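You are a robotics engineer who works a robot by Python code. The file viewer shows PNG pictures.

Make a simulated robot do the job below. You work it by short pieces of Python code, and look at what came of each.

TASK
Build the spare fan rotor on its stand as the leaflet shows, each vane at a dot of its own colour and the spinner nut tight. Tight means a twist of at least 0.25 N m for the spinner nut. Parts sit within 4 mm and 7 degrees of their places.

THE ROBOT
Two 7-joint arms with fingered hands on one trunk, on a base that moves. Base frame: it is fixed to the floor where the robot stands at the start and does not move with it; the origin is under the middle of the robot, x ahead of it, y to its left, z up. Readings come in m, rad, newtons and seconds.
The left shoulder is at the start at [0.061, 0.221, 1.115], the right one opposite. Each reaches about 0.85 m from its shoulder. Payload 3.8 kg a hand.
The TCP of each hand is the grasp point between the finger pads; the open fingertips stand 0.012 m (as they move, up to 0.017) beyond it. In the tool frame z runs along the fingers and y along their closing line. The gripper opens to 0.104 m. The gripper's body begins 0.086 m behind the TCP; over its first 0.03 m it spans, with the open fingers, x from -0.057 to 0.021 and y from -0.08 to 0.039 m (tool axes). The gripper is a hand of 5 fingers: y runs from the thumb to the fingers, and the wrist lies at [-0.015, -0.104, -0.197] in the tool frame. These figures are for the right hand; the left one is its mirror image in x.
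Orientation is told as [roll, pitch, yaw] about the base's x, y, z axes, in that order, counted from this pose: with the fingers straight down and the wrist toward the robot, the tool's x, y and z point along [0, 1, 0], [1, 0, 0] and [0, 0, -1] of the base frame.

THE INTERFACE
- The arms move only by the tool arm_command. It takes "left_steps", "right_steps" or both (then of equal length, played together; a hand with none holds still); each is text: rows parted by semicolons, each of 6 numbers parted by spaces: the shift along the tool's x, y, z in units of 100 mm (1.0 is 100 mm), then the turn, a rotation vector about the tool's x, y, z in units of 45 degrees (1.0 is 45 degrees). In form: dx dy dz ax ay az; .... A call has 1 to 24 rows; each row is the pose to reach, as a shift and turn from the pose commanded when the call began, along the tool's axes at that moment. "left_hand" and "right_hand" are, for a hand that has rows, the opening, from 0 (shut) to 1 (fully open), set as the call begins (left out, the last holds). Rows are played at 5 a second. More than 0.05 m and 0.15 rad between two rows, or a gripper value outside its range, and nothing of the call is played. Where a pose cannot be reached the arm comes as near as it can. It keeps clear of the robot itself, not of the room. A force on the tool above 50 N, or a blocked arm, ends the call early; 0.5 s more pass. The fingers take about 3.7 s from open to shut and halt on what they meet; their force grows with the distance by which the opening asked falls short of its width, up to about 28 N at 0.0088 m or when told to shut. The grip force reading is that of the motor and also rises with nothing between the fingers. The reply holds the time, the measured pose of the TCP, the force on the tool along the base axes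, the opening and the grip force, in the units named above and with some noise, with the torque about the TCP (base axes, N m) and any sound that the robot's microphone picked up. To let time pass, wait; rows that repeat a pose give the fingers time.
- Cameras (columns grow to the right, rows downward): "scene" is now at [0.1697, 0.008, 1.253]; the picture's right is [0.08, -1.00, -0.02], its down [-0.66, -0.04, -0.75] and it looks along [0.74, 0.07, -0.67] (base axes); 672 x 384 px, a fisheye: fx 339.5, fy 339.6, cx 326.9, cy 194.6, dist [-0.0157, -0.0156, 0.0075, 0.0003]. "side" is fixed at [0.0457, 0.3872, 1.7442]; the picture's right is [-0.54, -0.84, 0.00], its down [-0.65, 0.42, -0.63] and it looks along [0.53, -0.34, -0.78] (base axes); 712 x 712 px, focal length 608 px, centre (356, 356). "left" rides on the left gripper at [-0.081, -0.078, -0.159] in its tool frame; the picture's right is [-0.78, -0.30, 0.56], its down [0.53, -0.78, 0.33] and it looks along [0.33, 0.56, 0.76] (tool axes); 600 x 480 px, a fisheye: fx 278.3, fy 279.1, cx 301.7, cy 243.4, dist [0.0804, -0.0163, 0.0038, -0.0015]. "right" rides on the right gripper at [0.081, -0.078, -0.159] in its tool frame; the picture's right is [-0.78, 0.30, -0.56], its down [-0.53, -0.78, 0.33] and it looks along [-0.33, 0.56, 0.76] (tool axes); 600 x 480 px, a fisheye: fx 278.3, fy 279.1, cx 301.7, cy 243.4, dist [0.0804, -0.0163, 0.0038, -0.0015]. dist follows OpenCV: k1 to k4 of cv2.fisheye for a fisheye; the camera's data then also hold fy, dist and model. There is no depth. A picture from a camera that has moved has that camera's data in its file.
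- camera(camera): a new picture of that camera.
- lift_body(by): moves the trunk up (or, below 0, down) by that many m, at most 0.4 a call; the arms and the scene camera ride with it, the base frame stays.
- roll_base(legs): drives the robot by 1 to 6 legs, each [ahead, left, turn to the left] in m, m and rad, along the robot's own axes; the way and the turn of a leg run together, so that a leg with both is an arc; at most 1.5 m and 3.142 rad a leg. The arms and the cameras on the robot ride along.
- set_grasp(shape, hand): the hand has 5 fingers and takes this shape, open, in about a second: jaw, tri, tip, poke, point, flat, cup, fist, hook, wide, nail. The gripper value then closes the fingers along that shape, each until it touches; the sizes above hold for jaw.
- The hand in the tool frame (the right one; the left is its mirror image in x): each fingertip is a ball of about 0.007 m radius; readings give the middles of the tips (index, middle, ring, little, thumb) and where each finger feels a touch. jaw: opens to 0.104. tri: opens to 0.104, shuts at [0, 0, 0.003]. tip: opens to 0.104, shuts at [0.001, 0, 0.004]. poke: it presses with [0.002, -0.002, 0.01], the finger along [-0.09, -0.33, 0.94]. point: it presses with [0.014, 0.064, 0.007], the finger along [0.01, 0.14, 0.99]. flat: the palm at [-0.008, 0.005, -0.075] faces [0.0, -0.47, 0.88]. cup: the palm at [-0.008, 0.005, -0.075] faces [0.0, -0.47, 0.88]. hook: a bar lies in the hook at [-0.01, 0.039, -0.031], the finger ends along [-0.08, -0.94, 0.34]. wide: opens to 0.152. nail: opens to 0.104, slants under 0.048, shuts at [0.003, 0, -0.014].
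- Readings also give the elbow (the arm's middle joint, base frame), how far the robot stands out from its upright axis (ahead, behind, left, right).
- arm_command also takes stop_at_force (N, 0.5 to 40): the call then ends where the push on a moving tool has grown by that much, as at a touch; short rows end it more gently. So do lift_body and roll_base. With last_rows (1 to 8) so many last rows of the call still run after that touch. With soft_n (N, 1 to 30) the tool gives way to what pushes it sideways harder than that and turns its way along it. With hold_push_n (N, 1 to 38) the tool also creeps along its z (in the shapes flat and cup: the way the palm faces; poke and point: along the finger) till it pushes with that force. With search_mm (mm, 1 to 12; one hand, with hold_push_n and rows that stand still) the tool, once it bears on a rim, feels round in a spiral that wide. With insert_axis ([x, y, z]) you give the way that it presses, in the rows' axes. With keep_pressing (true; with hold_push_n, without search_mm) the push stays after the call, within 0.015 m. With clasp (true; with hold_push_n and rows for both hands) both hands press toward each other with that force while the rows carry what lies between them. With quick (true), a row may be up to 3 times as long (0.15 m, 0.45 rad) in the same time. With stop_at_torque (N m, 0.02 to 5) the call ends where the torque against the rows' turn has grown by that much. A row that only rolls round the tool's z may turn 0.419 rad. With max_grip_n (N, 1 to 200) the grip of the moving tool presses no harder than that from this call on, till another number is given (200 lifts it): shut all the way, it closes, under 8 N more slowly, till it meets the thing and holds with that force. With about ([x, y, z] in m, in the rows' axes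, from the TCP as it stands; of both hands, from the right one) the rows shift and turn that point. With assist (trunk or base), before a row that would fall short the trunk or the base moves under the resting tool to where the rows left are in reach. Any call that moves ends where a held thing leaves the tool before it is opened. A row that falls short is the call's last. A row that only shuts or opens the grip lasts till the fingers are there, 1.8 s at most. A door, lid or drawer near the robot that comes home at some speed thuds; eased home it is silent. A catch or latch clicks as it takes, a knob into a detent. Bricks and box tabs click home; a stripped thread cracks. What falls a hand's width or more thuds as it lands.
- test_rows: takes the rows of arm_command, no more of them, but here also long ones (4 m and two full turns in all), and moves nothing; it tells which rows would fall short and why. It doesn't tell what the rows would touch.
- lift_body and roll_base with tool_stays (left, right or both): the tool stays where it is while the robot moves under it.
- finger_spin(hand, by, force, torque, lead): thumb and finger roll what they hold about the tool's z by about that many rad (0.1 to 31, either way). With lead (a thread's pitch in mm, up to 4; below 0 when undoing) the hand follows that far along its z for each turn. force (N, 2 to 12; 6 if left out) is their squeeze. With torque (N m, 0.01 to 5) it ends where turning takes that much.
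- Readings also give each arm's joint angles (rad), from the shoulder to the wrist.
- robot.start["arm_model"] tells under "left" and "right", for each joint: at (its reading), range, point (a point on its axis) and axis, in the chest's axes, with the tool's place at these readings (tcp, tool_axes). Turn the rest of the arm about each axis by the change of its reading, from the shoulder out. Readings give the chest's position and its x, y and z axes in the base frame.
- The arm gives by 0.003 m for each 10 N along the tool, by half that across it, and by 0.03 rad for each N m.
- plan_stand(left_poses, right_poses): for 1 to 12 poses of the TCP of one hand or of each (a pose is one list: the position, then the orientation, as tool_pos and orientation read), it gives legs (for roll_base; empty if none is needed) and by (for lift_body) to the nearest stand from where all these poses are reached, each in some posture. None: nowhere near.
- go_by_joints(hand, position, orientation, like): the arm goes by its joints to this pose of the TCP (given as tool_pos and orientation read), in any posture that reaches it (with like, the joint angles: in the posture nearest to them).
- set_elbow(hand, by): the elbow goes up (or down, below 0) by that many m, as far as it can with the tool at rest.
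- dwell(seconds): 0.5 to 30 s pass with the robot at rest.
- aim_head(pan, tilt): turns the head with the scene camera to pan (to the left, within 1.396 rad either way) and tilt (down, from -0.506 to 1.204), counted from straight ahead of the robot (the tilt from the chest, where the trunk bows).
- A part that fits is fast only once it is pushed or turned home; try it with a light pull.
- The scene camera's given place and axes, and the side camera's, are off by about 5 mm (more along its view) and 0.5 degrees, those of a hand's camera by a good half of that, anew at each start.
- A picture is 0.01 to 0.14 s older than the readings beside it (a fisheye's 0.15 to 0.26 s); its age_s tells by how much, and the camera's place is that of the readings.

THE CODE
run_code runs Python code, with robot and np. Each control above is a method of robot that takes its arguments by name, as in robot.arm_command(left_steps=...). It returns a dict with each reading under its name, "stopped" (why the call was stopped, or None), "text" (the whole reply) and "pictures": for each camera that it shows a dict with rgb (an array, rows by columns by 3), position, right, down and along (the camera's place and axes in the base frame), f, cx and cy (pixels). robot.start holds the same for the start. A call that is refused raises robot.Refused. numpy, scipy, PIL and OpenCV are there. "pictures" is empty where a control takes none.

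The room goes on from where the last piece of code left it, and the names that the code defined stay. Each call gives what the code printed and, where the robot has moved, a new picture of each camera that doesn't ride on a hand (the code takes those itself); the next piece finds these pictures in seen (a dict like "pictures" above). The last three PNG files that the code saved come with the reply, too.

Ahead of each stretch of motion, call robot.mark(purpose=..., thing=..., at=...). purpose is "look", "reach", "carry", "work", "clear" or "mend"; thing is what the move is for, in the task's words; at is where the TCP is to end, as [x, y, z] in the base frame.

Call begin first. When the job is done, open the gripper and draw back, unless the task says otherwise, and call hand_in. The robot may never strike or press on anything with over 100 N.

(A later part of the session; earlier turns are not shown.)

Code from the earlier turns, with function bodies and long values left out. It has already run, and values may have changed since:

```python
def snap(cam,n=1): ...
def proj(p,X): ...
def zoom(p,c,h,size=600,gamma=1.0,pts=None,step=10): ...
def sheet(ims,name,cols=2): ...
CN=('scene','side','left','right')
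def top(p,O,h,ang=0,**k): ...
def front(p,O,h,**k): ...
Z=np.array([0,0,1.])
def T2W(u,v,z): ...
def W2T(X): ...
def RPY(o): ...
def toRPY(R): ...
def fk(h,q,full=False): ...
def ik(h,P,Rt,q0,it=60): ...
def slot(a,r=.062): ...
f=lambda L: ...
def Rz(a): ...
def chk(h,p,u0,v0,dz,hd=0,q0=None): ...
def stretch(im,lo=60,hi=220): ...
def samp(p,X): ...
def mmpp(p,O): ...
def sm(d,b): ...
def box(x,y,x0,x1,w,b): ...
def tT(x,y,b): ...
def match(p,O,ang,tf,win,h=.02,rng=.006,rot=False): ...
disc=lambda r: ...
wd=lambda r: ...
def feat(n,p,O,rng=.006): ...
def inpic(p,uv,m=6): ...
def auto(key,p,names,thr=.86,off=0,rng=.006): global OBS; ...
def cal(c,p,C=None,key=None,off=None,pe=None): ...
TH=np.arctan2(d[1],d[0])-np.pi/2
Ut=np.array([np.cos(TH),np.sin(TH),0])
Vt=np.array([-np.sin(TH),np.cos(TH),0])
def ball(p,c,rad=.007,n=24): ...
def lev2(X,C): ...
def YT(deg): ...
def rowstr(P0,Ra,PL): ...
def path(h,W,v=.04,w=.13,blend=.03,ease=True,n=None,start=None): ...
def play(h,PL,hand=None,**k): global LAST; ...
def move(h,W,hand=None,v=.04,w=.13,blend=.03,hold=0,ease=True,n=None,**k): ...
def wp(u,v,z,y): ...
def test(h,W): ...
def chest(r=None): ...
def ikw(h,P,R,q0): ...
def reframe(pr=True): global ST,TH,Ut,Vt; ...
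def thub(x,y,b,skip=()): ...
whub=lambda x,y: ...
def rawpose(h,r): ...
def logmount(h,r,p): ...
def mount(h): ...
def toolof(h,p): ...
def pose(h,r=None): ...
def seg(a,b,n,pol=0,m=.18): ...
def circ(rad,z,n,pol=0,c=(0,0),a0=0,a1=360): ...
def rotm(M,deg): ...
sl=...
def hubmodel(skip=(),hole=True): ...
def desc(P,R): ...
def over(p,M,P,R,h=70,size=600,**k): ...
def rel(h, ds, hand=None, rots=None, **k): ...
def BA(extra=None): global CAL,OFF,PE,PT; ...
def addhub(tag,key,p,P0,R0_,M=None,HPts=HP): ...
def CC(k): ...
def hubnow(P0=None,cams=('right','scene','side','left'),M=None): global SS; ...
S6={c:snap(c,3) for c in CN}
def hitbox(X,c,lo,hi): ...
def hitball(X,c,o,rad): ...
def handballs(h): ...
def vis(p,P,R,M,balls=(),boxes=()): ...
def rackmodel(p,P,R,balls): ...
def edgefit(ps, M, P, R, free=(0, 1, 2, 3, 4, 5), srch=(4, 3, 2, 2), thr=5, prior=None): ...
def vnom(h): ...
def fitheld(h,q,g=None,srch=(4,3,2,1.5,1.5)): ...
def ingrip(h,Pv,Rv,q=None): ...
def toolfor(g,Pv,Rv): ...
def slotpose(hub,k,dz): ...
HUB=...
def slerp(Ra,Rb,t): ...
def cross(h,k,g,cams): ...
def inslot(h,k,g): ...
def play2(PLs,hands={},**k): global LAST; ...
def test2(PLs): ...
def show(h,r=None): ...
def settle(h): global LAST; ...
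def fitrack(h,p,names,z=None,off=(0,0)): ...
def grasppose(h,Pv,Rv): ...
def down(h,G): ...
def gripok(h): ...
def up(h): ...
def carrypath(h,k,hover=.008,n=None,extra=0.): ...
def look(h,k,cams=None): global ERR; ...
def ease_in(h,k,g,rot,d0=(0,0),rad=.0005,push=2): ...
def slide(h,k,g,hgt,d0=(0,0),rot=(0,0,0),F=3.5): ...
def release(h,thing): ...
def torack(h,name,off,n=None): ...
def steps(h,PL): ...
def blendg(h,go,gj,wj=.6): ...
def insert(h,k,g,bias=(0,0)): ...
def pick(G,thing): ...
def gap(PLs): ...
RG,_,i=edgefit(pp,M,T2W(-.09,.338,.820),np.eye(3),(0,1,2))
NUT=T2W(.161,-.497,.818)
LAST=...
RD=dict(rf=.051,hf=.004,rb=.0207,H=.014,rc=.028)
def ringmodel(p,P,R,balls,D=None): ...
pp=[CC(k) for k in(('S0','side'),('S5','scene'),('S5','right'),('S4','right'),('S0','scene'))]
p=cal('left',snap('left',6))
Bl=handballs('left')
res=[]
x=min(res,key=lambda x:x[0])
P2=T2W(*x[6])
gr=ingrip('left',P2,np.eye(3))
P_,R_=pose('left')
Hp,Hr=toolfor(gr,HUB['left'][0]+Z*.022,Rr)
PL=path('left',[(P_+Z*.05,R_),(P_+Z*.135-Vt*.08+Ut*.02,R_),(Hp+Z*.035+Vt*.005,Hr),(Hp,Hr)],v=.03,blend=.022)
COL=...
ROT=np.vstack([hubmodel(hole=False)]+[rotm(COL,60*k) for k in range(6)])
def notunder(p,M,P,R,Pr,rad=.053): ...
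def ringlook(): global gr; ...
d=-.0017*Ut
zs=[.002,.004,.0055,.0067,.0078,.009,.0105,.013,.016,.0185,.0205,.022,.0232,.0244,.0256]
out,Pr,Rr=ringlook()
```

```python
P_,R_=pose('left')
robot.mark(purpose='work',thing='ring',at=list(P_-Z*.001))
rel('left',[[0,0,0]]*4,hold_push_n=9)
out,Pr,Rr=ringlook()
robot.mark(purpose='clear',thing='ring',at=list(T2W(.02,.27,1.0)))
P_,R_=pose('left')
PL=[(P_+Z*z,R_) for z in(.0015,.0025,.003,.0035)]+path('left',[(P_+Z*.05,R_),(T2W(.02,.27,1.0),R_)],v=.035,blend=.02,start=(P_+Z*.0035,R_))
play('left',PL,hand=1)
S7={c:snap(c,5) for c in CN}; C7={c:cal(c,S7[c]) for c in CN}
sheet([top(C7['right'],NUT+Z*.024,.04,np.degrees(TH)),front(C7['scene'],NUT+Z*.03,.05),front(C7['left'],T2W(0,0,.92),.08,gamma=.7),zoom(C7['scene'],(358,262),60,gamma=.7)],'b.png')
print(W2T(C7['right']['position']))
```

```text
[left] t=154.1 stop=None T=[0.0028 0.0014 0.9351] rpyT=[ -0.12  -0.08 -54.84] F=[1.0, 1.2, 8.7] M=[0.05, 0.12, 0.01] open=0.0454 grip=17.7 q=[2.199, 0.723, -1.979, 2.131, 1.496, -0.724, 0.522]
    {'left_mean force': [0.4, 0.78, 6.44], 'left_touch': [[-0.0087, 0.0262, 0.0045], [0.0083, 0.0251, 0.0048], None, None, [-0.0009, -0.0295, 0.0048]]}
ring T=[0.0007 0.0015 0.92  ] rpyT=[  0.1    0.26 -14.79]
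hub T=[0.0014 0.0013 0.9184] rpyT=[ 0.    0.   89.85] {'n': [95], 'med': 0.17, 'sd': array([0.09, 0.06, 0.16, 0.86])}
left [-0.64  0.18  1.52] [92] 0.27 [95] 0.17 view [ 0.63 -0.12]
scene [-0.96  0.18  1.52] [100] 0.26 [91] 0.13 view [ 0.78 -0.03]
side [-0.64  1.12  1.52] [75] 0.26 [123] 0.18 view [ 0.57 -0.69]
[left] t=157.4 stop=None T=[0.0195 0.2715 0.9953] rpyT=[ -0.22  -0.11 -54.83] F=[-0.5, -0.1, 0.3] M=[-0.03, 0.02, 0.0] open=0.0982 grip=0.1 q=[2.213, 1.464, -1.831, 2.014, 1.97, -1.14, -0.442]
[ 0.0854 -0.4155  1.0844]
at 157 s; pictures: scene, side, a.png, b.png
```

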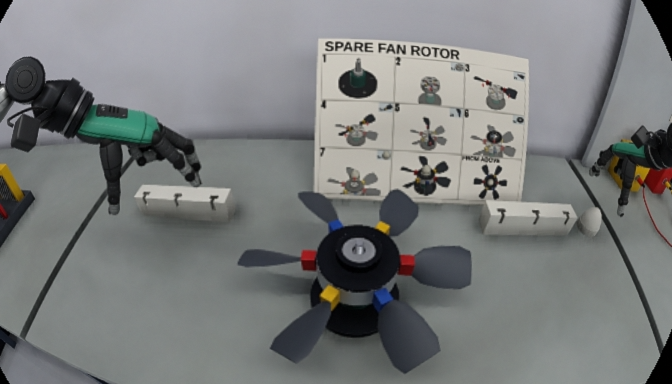

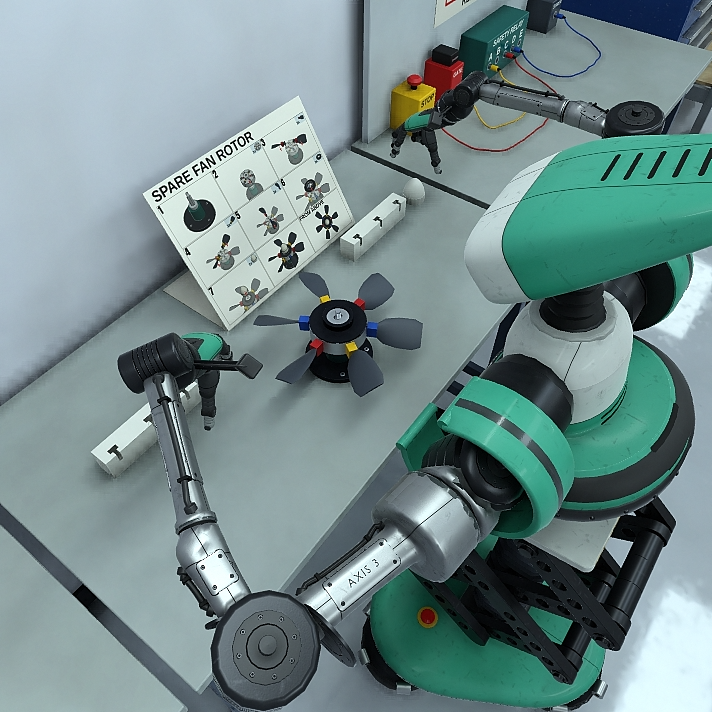

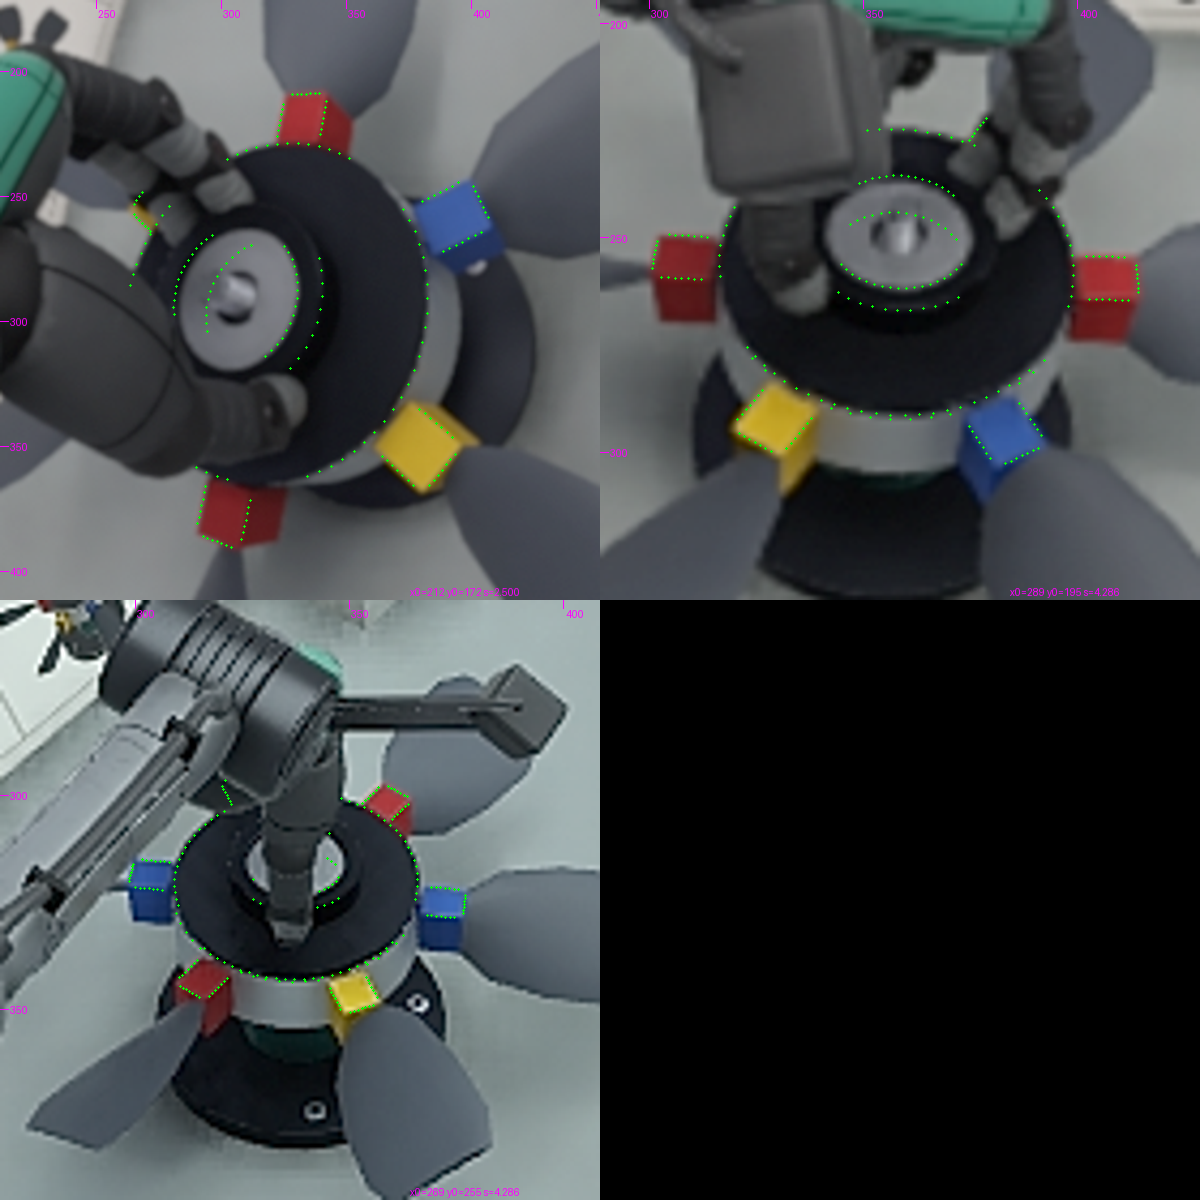

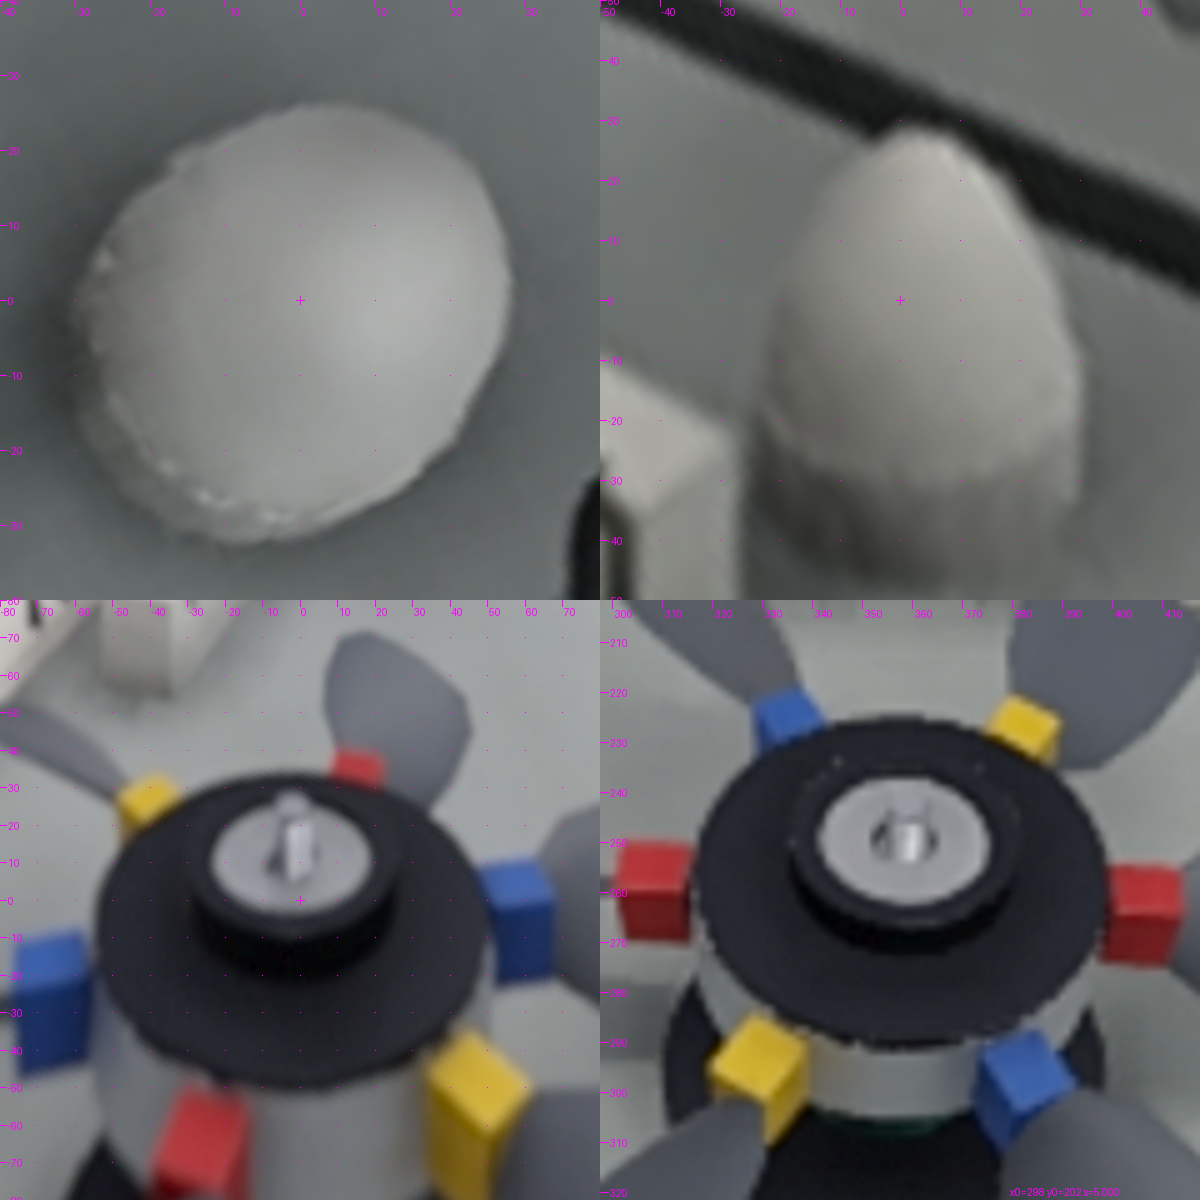

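```python
ND=dict(r=.0262,hb=.019,r0=.025,hd=.038,q=.62)
def nutmodel(p,P,R,balls=(),D=None,bottom=True):
    D=D or ND; c=(p['position']-P)@R; a=np.arctan2(c[1],c[0]); dist=np.hypot(c[0],c[1]); ad=np.degrees(a); lim=np.degrees(np.arccos(min(.99,D['r']/dist)))
    M=[circ(D['r']-.0002,D['hb'],24,0,a0=ad-lim-15,a1=ad+lim+20)]
    if bottom: M.append(circ(D['r'],0,20,0,a0=ad-lim,a1=ad+lim+5))
    for s in(1,-1):
        b=a+s*np.radians(lim); M.append(seg([D['r']*np.cos(b),D['r']*np.sin(b),0],[D['r']*np.cos(b),D['r']*np.sin(b),D['hb']],5))
        t=np.sin(np.linspace(.08,1.55,400)); r=D['r0']*(1-t**2)**D['q']; z=D['hb']+D['hd']*t; dr=np.gradient(r,z)
        cs=(r+dr*(c[2]-z))/dist; ok=abs(cs)<1; ph=a+s*np.arccos(cs[ok]); X=np.c_[r[ok]*np.cos(ph),r[ok]*np.sin(ph),z[ok]]
        L=np.r_[0,np.cumsum(np.linalg.norm(np.diff(X,axis=0),axis=1))]; k=np.unique(np.searchsorted(L,np.linspace(0,L[-1]*.97,18))); T=np.gradient(X,axis=0)[k]
        M.append(np.c_[X[k],T/np.linalg.norm(T,axis=1)[:,None],0*k])
    return vis(p,P,R,np.vstack(M),balls)
pn=[C7['right'],C7['scene'],C7['side'],cal('right',S6['right'])]
N1=T2W(.1585,-.4985,.819); res=[]
for hb in(.016,.018,.020,.022):
  for hd in(.035,.038,.041):
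    for qq in(.55,.65):
        D=dict(ND,hb=hb,hd=hd,q=qq); P2,_,i=edgefit(pn,[nutmodel(a,N1,np.eye(3),D=D) for a in pn],N1,np.eye(3),(0,1),srch=(4,3,2),thr=2); res.append((i['med'],hb,hd,qq,W2T(P2)))
for x in sorted(res,key=lambda x:x[0])[:5]: print(x)
x=min(res,key=lambda x:x[0]); ND.update(hb=x[1],hd=x[2],q=x[3]); N1=T2W(*x[4]); ims=[]
for a in pn:
    M=nutmodel(a,N1,np.eye(3)); P2,_,i=edgefit([a],M,N1,np.eye(3),(0,1),thr=2); print(W2T(P2),i); ims.append(over(a,M,P2,np.eye(3),45 if a['rgb'].shape[1]==600 else 22))
sheet(ims,'a.png')
for y in(90,120,150): print(y,end=' ');test('right',[wp(.12,-.4,1.0,10),wp(0,0,1.0,y),wp(0,0,.955,y),wp(0,0,.955,y-90),wp(0,0,.955,-50),wp(0,0,.955,y-90),wp(0,0,.955,y)])
```

```text
(0.55, 0.016, 0.041, 0.65, array([ 0.159 , -0.4979,  0.819 ]))
(0.6, 0.016, 0.038, 0.55, array([ 0.1591, -0.4981,  0.819 ]))
(0.65, 0.016, 0.038, 0.65, array([ 0.1591, -0.4986,  0.819 ]))
(0.65, 0.016, 0.041, 0.55, array([ 0.159 , -0.4975,  0.819 ]))
(0.69, 0.016, 0.035, 0.55, array([ 0.1591, -0.4986,  0.819 ]))
[ 0.159  -0.4978  0.819 ] {'n': [87], 'med': 0.55, 'sd': array([0.09, 0.1 ])}
[ 0.1572 -0.4976  0.819 ] {'n': [89], 'med': 0.25, 'sd': array([0.26, 0.25])}
[ 0.1581 -0.4974  0.819 ] {'n': [87], 'med': 0.25, 'sd': array([0.22, 0.27])}
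[ 0.1604 -0.499   0.819 ] {'n': [86], 'med': 0.44, 'sd': array([0.13, 0.15])}
90 ['every row is in reach']
120 ['every row is in reach']
150 ['every row is in reach']
at 157 s; pictures: scene, side, a.png
```

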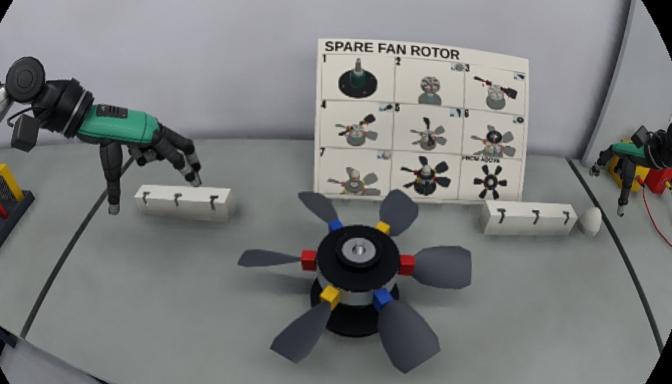

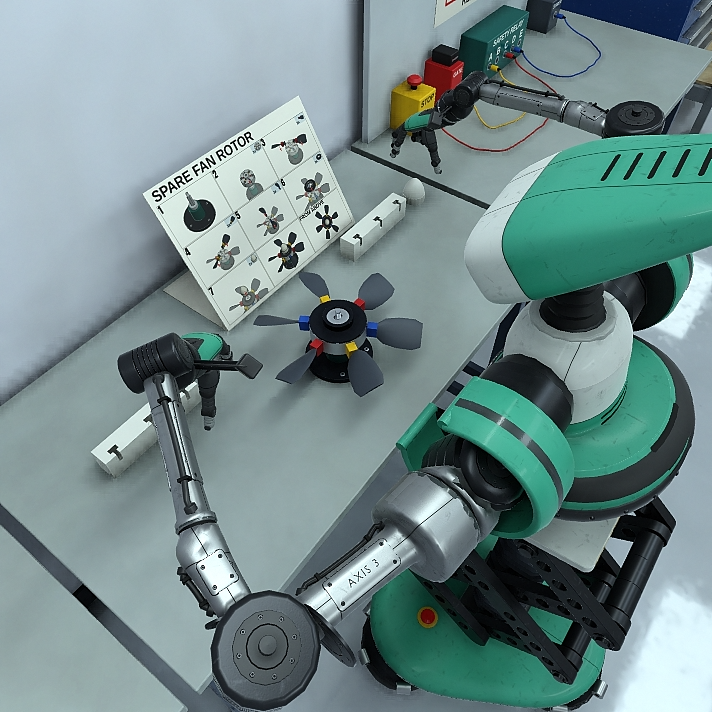

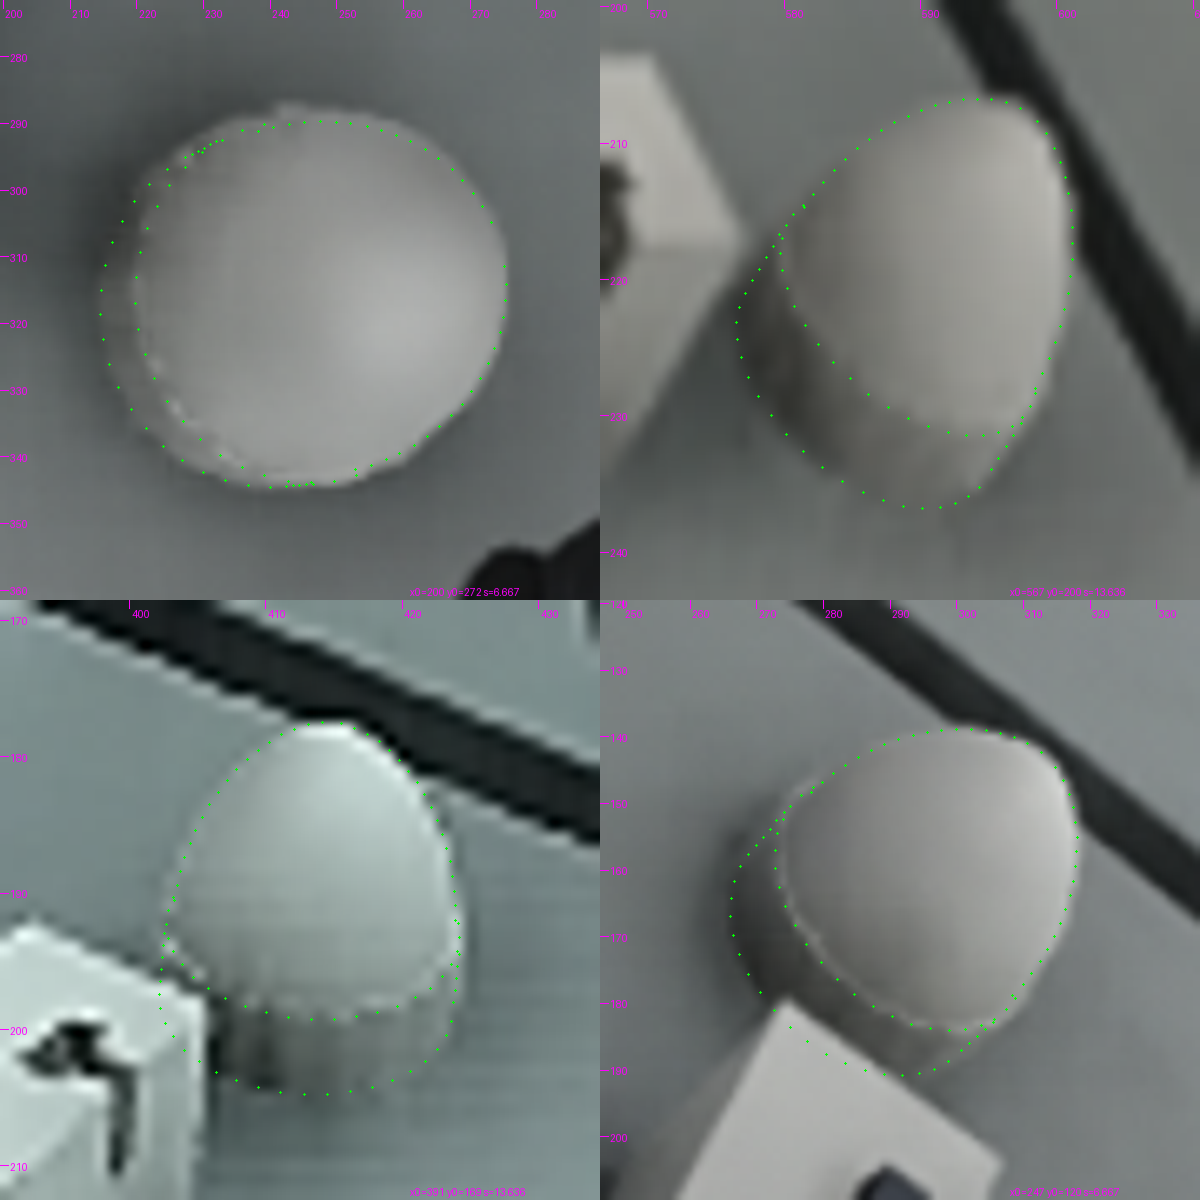

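```python
ND.update(r=.0266,r0=.0256,hb=.016,hd=.040,q=.65)
Rg=YT(0); N1=T2W(.1588,-.497,.8205)
robot.mark(purpose='reach',thing='spinner nut',at=list(N1+Z*.0138))
G=N1-Rg@[0,.0007,0]
move('right',[(G+Z*.034,Rg)],hand=.7,v=.016,hold=2); print(LAST['right_fingertips'])
p=cal('right',snap('right',6)); Bl=handballs('right'); res=[]
for hb in(.015,.016,.017,.018):
  for r in(.026,.0266):
    for hd in(.039,.041):
        D=dict(ND,hb=hb,r=r,r0=r-.001,hd=hd); P2,_,i=edgefit([p],nutmodel(p,N1,np.eye(3),Bl,D),N1,np.eye(3),(0,1,2),srch=(4,3,2,2),thr=2,prior=np.array([.01,.01,.0005,1,1,1])); res.append((i['med'],hb,r,hd,W2T(P2)))
for x in sorted(res,key=lambda x:x[0])[:5]: print(x)
x=min(res,key=lambda x:x[0]); ND.update(hb=x[1],r=x[2],r0=x[2]-.001,hd=x[3]); N2=T2W(*x[4])
# height of the readings here, from the rack's empty slots
Ms=np.vstack([np.c_[sl[:,:3]+[-.039,dy,0],sl[:,3:]] for dy in(0,-.075)]); print(desc(*edgefit([p],Ms,T2W(.1505,-.4045,.871),Rz(TH+np.pi),(0,1,2,5))[:2]))
sheet([over(p,nutmodel(p,N2,np.eye(3),Bl),N2,np.eye(3),80,900)],'a.png',1)
```

```text
[right] t=159.1 stop=None T=[ 0.1586 -0.4967  0.852 ] rpyT=[-0.34  0.17  0.24] F=[0.7, 0.4, -0.7] M=[0.0, -0.01, 0.03] open=0.0733 grip=0.1 q=[2.016, 1.274, -2.112, 1.342, 1.684, -0.67, 0.042]
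    {'right_mean force': [0.07, 0.01, -0.52]}
[[0.008, 0.0431, 0.0034], [-0.0095, 0.0428, 0.004], [-0.0246, -0.007, -0.0552], [-0.0369, -0.0083, -0.0622], [0.0003, -0.0444, 0.0032]]
(0.23, 0.015, 0.026, 0.039, array([ 0.1574, -0.4944,  0.8248]))
(0.25, 0.015, 0.0266, 0.039, array([ 0.1587, -0.4959,  0.8219]))
(0.29, 0.016, 0.0266, 0.039, array([ 0.1591, -0.4961,  0.8206]))
(0.34, 0.015, 0.0266, 0.041, array([ 0.1594, -0.4964,  0.8199]))
(0.37, 0.016, 0.026, 0.039, array([ 0.1578, -0.4947,  0.8233]))
T=[ 0.1515 -0.4036  0.8683] rpyT=[   0.      0.   -179.95]
at 159 s; pictures: scene, side, a.png
```

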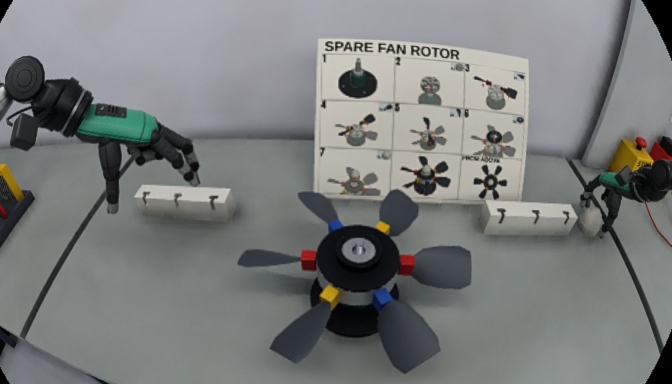

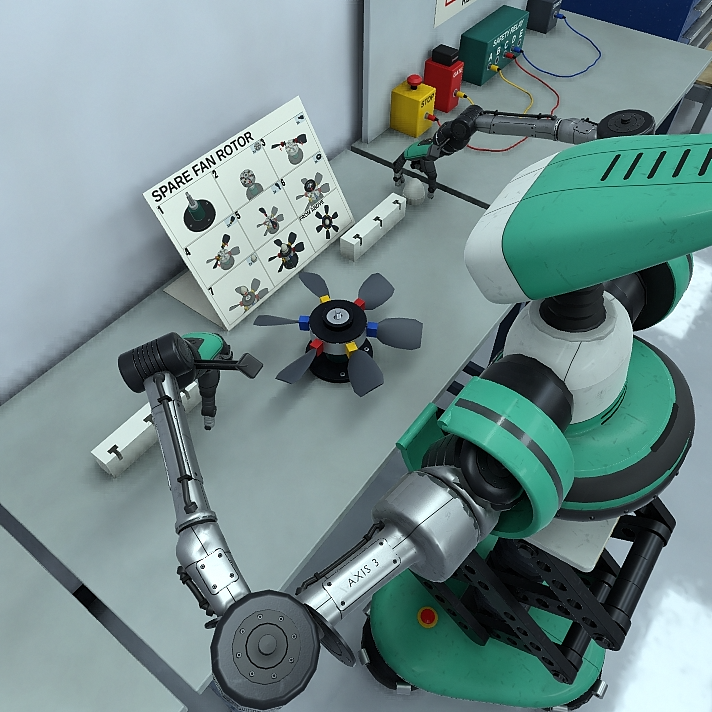

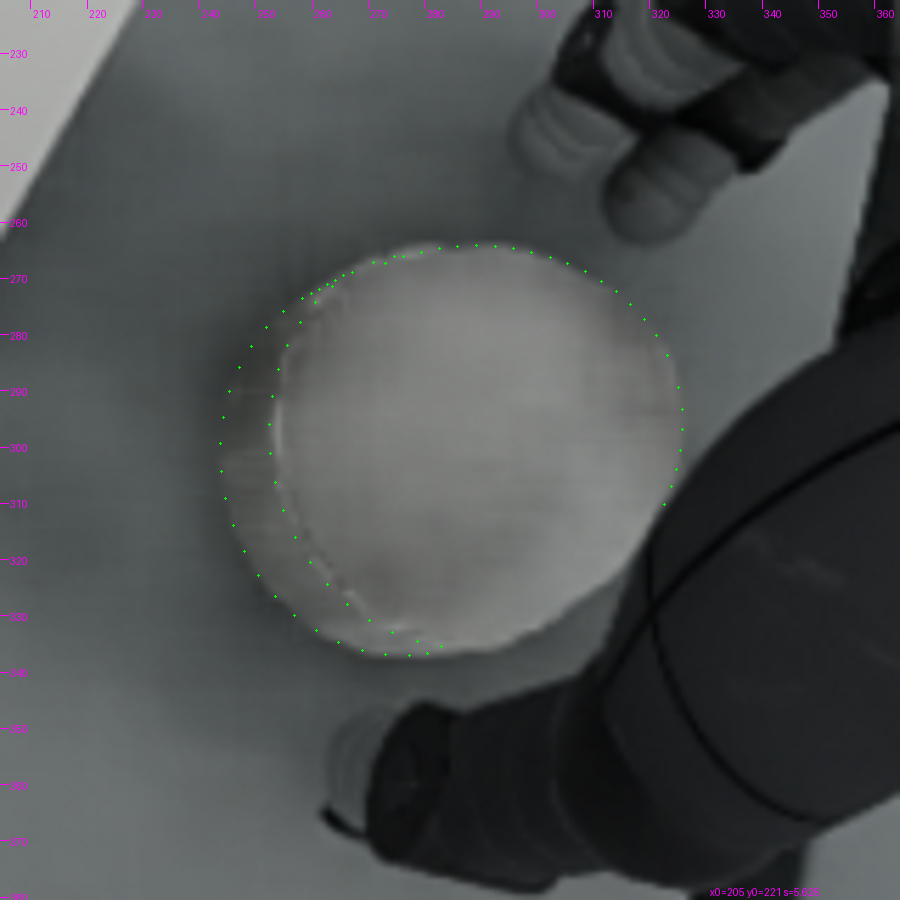

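```python
G=T2W(.1590,-.4968,0)
play('right',[(G+Z*z,Rg) for z in(.848,.843,.839,.836,.834,.8327,.8318)],hand=.6,stop_at_force=2); print(LAST['right_fingertips'])
t=LAST.get('right_touch')
if not t or not(t[2] or t[3]):
    rel('right',[[0,0,0]],hand=0); print(LAST['right_fingertips'])
q=snap('right',6); p=cal('right',q); Bl=handballs('right'); res=[]; N1=T2W(.1598,-.497,.8185)
for hb in(.015,.016,.017):
  for r in(.0266,.027,.0274):
    for hd in(.039,.0405,.042):
        D=dict(ND,hb=hb,r=r,r0=r-.001,hd=hd); P2,_,i=edgefit([p],nutmodel(p,N1,np.eye(3),Bl,D),N1,np.eye(3),(0,1),srch=(4,3,2,2),thr=2); res.append((i['med'],hb,r,hd,W2T(P2)))
for x in sorted(res,key=lambda x:x[0])[:5]: print(x)
x=min(res,key=lambda x:x[0]); ND.update(hb=x[1],r=x[2],r0=x[2]-.001,hd=x[3]); N2=T2W(*x[4]); gn=ingrip('right',N2,np.eye(3),q); print(gn[0])
sheet([over(p,nutmodel(p,N2,np.eye(3),Bl),N2,np.eye(3),80,900)],'a.png',1)
```

```text
[right] t=161.0 stop=None T=[ 0.1589 -0.497   0.8337] rpyT=[ 0.29 -0.37 -0.41] F=[-0.4, 0.0, -0.7] M=[-0.01, 0.03, 0.0] open=0.0625 grip=0.0 q=[1.965, 1.267, -2.112, 1.33, 1.693, -0.613, 0.049]
[[0.0084, 0.0381, 0.0039], [-0.0097, 0.0383, 0.0037], [-0.0246, -0.007, -0.0552], [-0.0369, -0.0083, -0.0622], [-0.0004, -0.0391, 0.0032]]
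[right] t=162.5 stop=None T=[ 0.1591 -0.497   0.834 ] rpyT=[ 0.29 -0.37 -0.4 ] F=[0.2, -0.3, -0.5] M=[0.03, 0.0, 0.04] open=0.041 grip=28.0 q=[1.965, 1.265, -2.112, 1.33, 1.695, -0.613, 0.047]
    {'right_mean force': [-0.02, 0.01, -0.03], 'right_touch': [[0.0065, 0.0247, 0.0038], [-0.0093, 0.0248, 0.0035], None, None, [-0.0003, -0.0258, 0.0025]]}
[[0.0091, 0.0291, 0.0034], [-0.009, 0.0289, 0.0033], [-0.0251, -0.008, -0.0612], [-0.0361, -0.0072, -0.0661], [0.0008, -0.0312, 0.003]]
(0.29, 0.016, 0.027, 0.0405, array([ 0.1596, -0.4988,  0.8185]))
(0.3, 0.016, 0.0266, 0.0405, array([ 0.1596, -0.4982,  0.8185]))
(0.3, 0.016, 0.0266, 0.042, array([ 0.1595, -0.4983,  0.8185]))
(0.31, 0.016, 0.027, 0.039, array([ 0.1598, -0.4987,  0.8185]))
(0.33, 0.017, 0.027, 0.039, array([ 0.1594, -0.4986,  0.8185]))
[-0.0018  0.0004  0.0155]
at 163 s; pictures: scene, side, a.png
```

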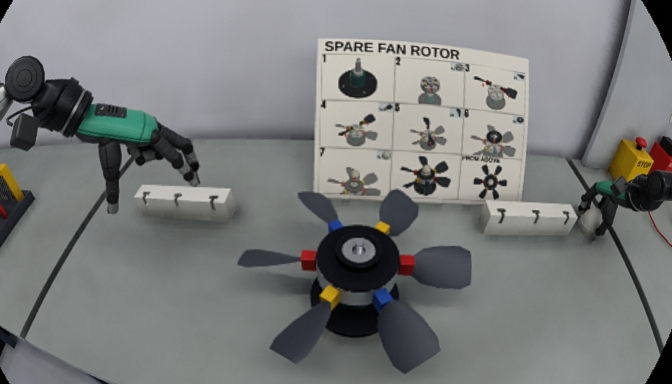

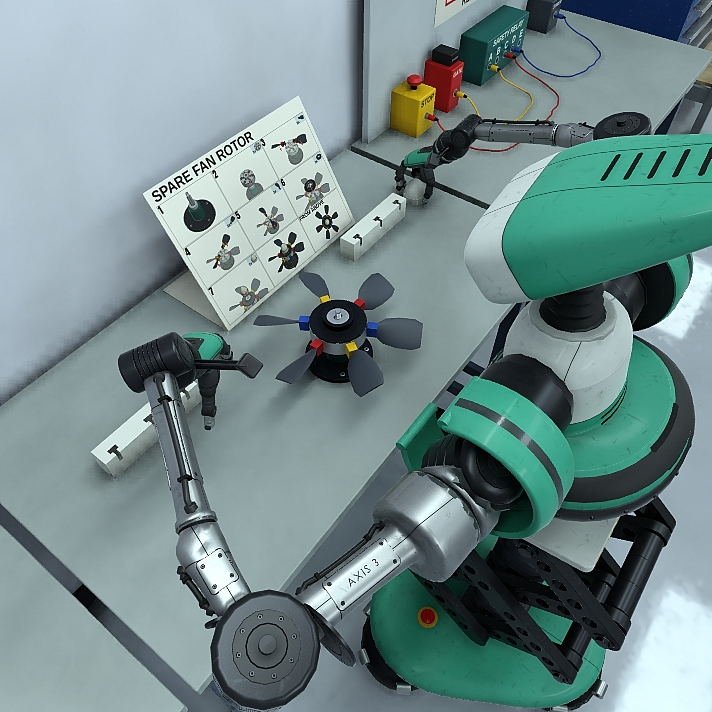

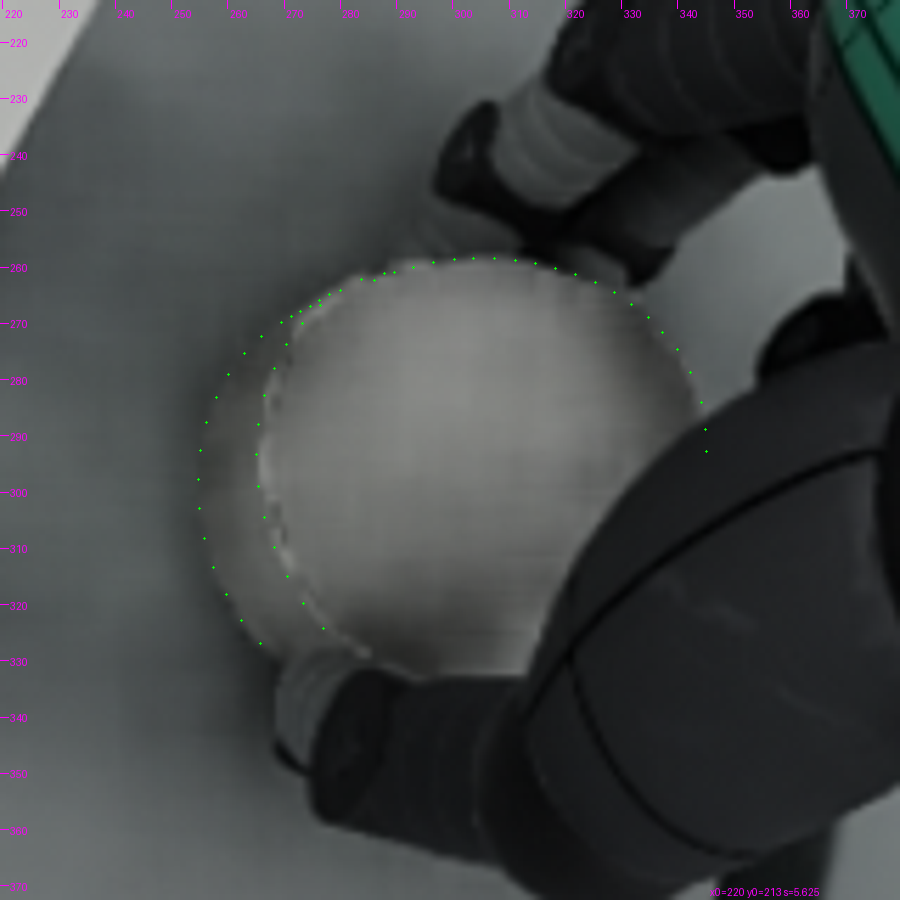

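```python
ND.update(r=.0268,r0=.0258); gn=(np.array([-.0013,.0001,.0148]),gn[1])
HUB['right']=(T2W(-.0003,.0002,.9195),Rz(TH+np.radians(89.9)))
P_,R_=pose('right'); Hr=YT(130); Hp=HUB['right'][0]+Z*.034-Hr@gn[0]
PL=path('right',[(P_+Z*.075,slerp(R_,Hr,.04)),(T2W(.12,-.38,.965),slerp(R_,Hr,.25)),(Hp+Z*.025-Vt*.008,Hr),(Hp,Hr)],v=.033,w=.135,blend=.022); print(steps('right',PL))
def nutlook(cams=('right','scene','left','side'),tilt=True):
    global Pn,Rn
    P_,R_=pose('right'); Pn=P_+R_@gn[0];Rn=R_@gn[1]; Bl=handballs('right'); hub=HUB['right']; ps=[];Mh=[]
    NB=[(Pn+Z*z,r) for z,r in((.005,.029),(.02,.028),(.038,.02))]
    for c in cams:
        p=cal(c,snap(c,5)); cc=(p['position']-hub[0])@hub[1]; a=np.degrees(np.arctan2(cc[1],cc[0]))
        M=vis(p,*hub,np.vstack([rotm(COL,60*k) for k in range(6)]+[circ(.051,.0043,40,1,a0=a+75,a1=a+288),circ(.051,.0003,24,1,a0=a-50,a1=a+54),circ(.0522,-.03,16,0,a0=a-50,a1=a+54)]),Bl+NB)
        if c=='right':
            Ph,Rh,j=edgefit([p],M,*hub,(0,1,2,5),srch=(5,3,2,2),thr=3,prior=np.array([.01,.01,.0005,1,1,.02])); hub=HUB['right']=(Ph,Rh); print('hub',desc(Ph,Rh),j)
        else:
            P2,R2,j=edgefit([p],M,*hub,(0,1),srch=(4,3,2,2)); p['position']=p['position']+hub[0]-P2
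        Mn=nutmodel(p,Pn,Rn,Bl); P3,R3,i=edgefit([p],Mn,Pn,Rn,(0,1),srch=(3,2,2),thr=2)
        print(c,np.round((W2T(P3)-W2T(hub[0]))*1e3,2),i['n'],i['med'],j['n'],j['med'],'view',np.round((W2T(hub[0])-W2T(p['position']))[:2]/(p['position'][2]-Pn[2]),2)); ps.append(p); Mh.append(M)
    Ms=[nutmodel(p,Pn,Rn,Bl) for p in ps]
    Pn,Rn,i=edgefit(ps,Ms,Pn,Rn,(0,1,2,3,4) if tilt else (0,1,2),srch=(3,2,2),thr=2)
    print('joint',np.round((W2T(Pn)-W2T(hub[0]))*1e3,2),'axis',np.round(np.degrees([Rn[:,2]@Ut,Rn[:,2]@Vt]),2),i,'in tool',(Pn-P_)@R_)
    sheet([zoom(p,proj(p,Pn),110 if c=='right' else 60,gamma=.8,step=50,pts=proj(p,np.r_[Pn+M[:,:3]@Rn.T,hub[0]+m[:,:3]@hub[1].T])) for c,p,M,m in zip(cams,ps,Ms,Mh)],'a.png')
if test2({'right':PL}):
    robot.mark(purpose='carry',thing='spinner nut',at=list(Hp-Z*.012))
    play('right',PL); settle('right'); nutlook()
```

```text
(np.float64(0.03205787552468839), 0.13114585457864614, 22)
22 ['every row is in reach']
[right] t=167.4 stop=None T=[-0.0034  0.0001  0.9685] rpyT=[  0.03  -0.46 130.41] F=[0.7, 0.0, -1.8] M=[-0.04, 0.01, -0.01] open=0.0392 grip=27.9 q=[1.998, 0.518, -1.749, 1.581, 2.421, -1.326, -1.332]
    {'right_touch': [[0.0078, 0.024, 0.0043], [-0.0076, 0.0254, 0.0039], None, None, [-0.0014, -0.0269, 0.0029]]}
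[right] t=167.9 stop=None T=[-0.0036 -0.0001  0.9685] rpyT=[ -0.    -0.5  130.34] F=[-0.5, 0.5, -0.1] M=[-0.05, 0.02, -0.01] open=0.0392 grip=28.0 q=[1.998, 0.52, -1.749, 1.583, 2.421, -1.326, -1.332]
    {'right_mean force': [-0.06, -0.12, -0.75], 'right_touch': [[0.0076, 0.0246, 0.0046], [-0.0084, 0.025, 0.0042], None, None, [0.0, -0.0263, 0.0033]]}
hub T=[-0.0007 -0.0001  0.9205] rpyT=[ 0.    0.   89.94] {'n': [137], 'med': 0.31, 'sd': array([0.07, 0.1 , 0.21, 1.08])}
right [-1.65  1.2  33.14] [55] 0.39 [137] 0.31 view [0.08 0.64]
scene [ 0.7  -0.56 33.14] [58] 0.39 [145] 0.19 view [ 0.86 -0.03]
left [-0.59 -3.26 33.14] [48] 0.88 [167] 0.2 view [ 0.46 -1.42]
side [-4.49  3.7  33.14] [80] 0.79 [172] 0.21 view [ 0.59 -0.72]
joint [-1.69 -0.23 35.42] axis [1.05 0.16] {'n': [53, 57, 45, 75], 'med': 0.47, 'sd': array([0.11, 0.14, 0.11, 5.13, 6.98])} in tool [-0.0007 -0.001   0.0125]
at 168 s; pictures: scene, side, a.png
```

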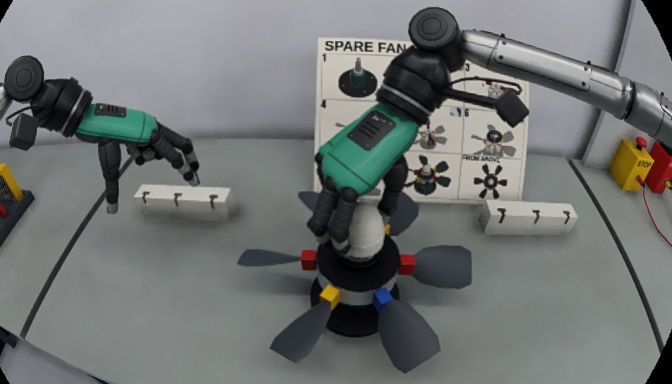

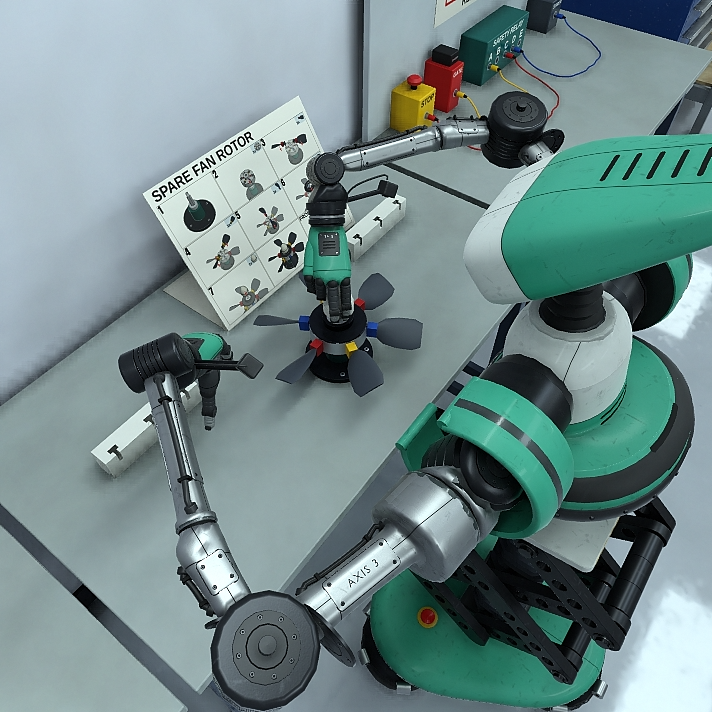

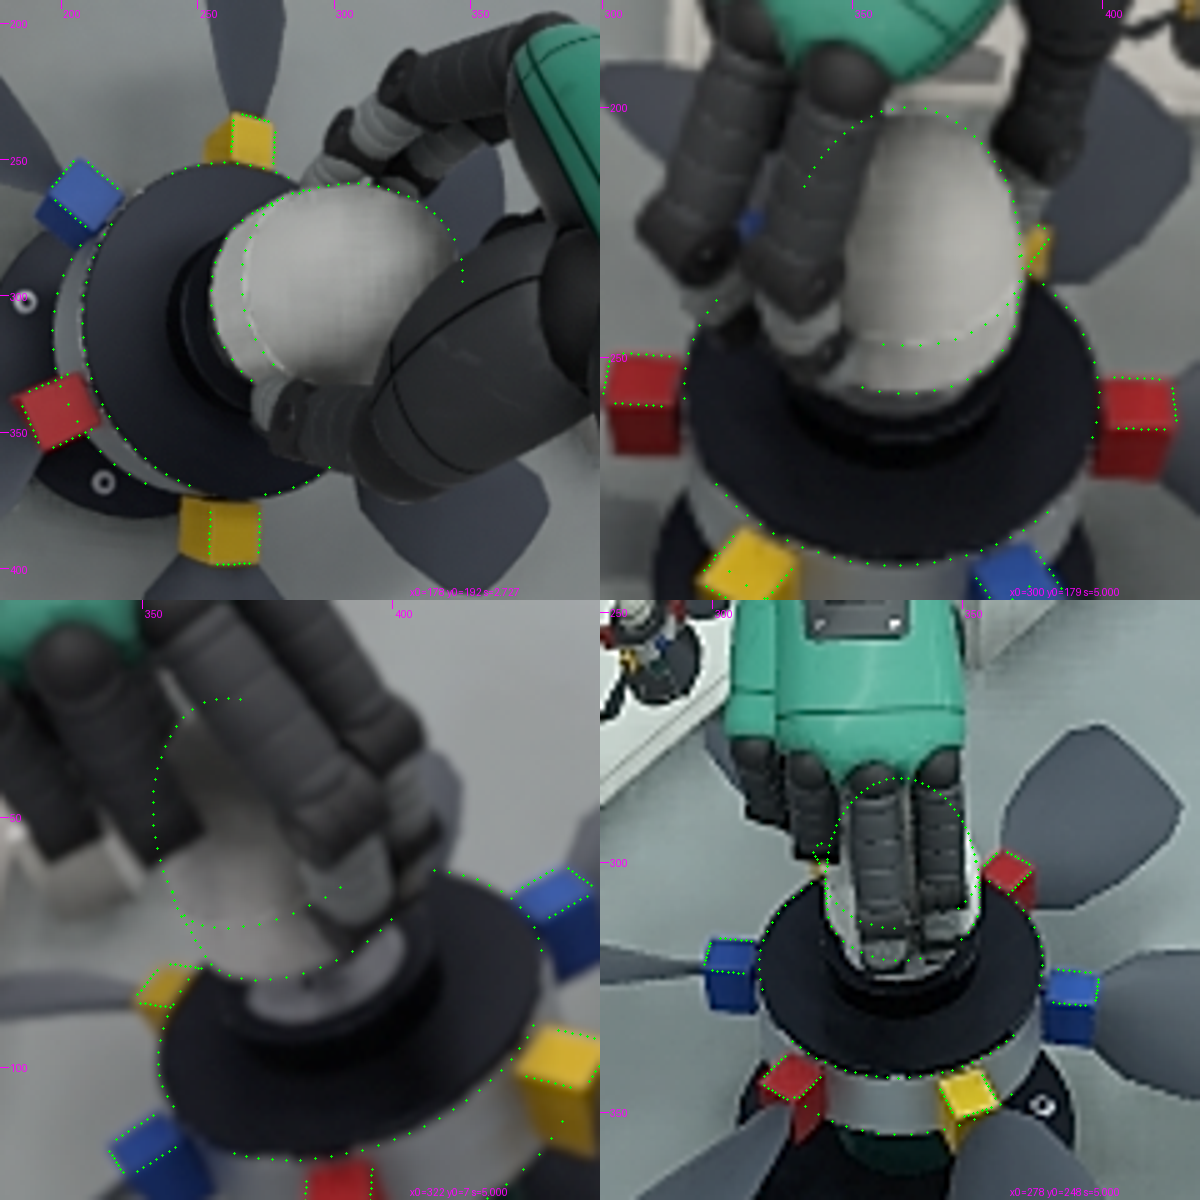

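```python
P_,R_=pose('right'); gn=(np.array([-.0008,-.0006,.0125]),gn[1])
Bn=P_+R_@gn[0]+.0018*Ut-.0001*Vt; Rt=YT(130.3)
zs=[.002,.0045,.0065,.008,.009,.010,.011,.0122,.0134,.0146,.0158,.017,.0182,.0194,.0206]
play('right',[(Bn-Z*z-Rt@gn[0],Rt) for z in zs],stop_at_force=4)
nutlook(('right','scene','left'))
```

```text
[right] t=170.4 stop=stopped in row 10 (right hand): the force on the tool changed by as much as was asked; the commanded pose now lies on the row's line, as far along as the tool got T=[-0.002  -0.0016  0.959 ] rpyT=[ -0.04   0.07 130.27] F=[-0.3, 2.1, -1.2] M=[0.04, 0.01, 0.03] open=0.0393 grip=28.6 q=[1.981, 0.518, -1.751, 1.583, 2.398, -1.316, -1.335]
    {'right_touch': [[0.006, 0.0249, 0.0037], [-0.0082, 0.0247, 0.004], None, None, [-0.0004, -0.0259, 0.003]]}
hub T=[-0.0011 -0.0018  0.9229] rpyT=[ 0.    0.   89.94] {'n': [135], 'med': 0.3, 'sd': array([0.07, 0.12, 0.22, 1.08])}
right [-0.07 -0.37 23.53] [54] 0.46 [135] 0.3 view [0.08 0.64]
scene [-0.08 -0.17 23.53] [60] 0.34 [139] 0.27 view [ 0.84 -0.03]
left [ 0.26  0.94 23.53] [46] 0.71 [164] 0.25 view [ 0.44 -1.37]
joint [-0.24 -0.03 22.65] axis [1.13 0.15] {'n': [52, 61, 47], 'med': 0.43, 'sd': array([0.12, 0.15, 0.1 , 5.61, 6.5 ])} in tool [-0.0004 -0.0006  0.0134]
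at 170 s; pictures: scene, side, a.png
```

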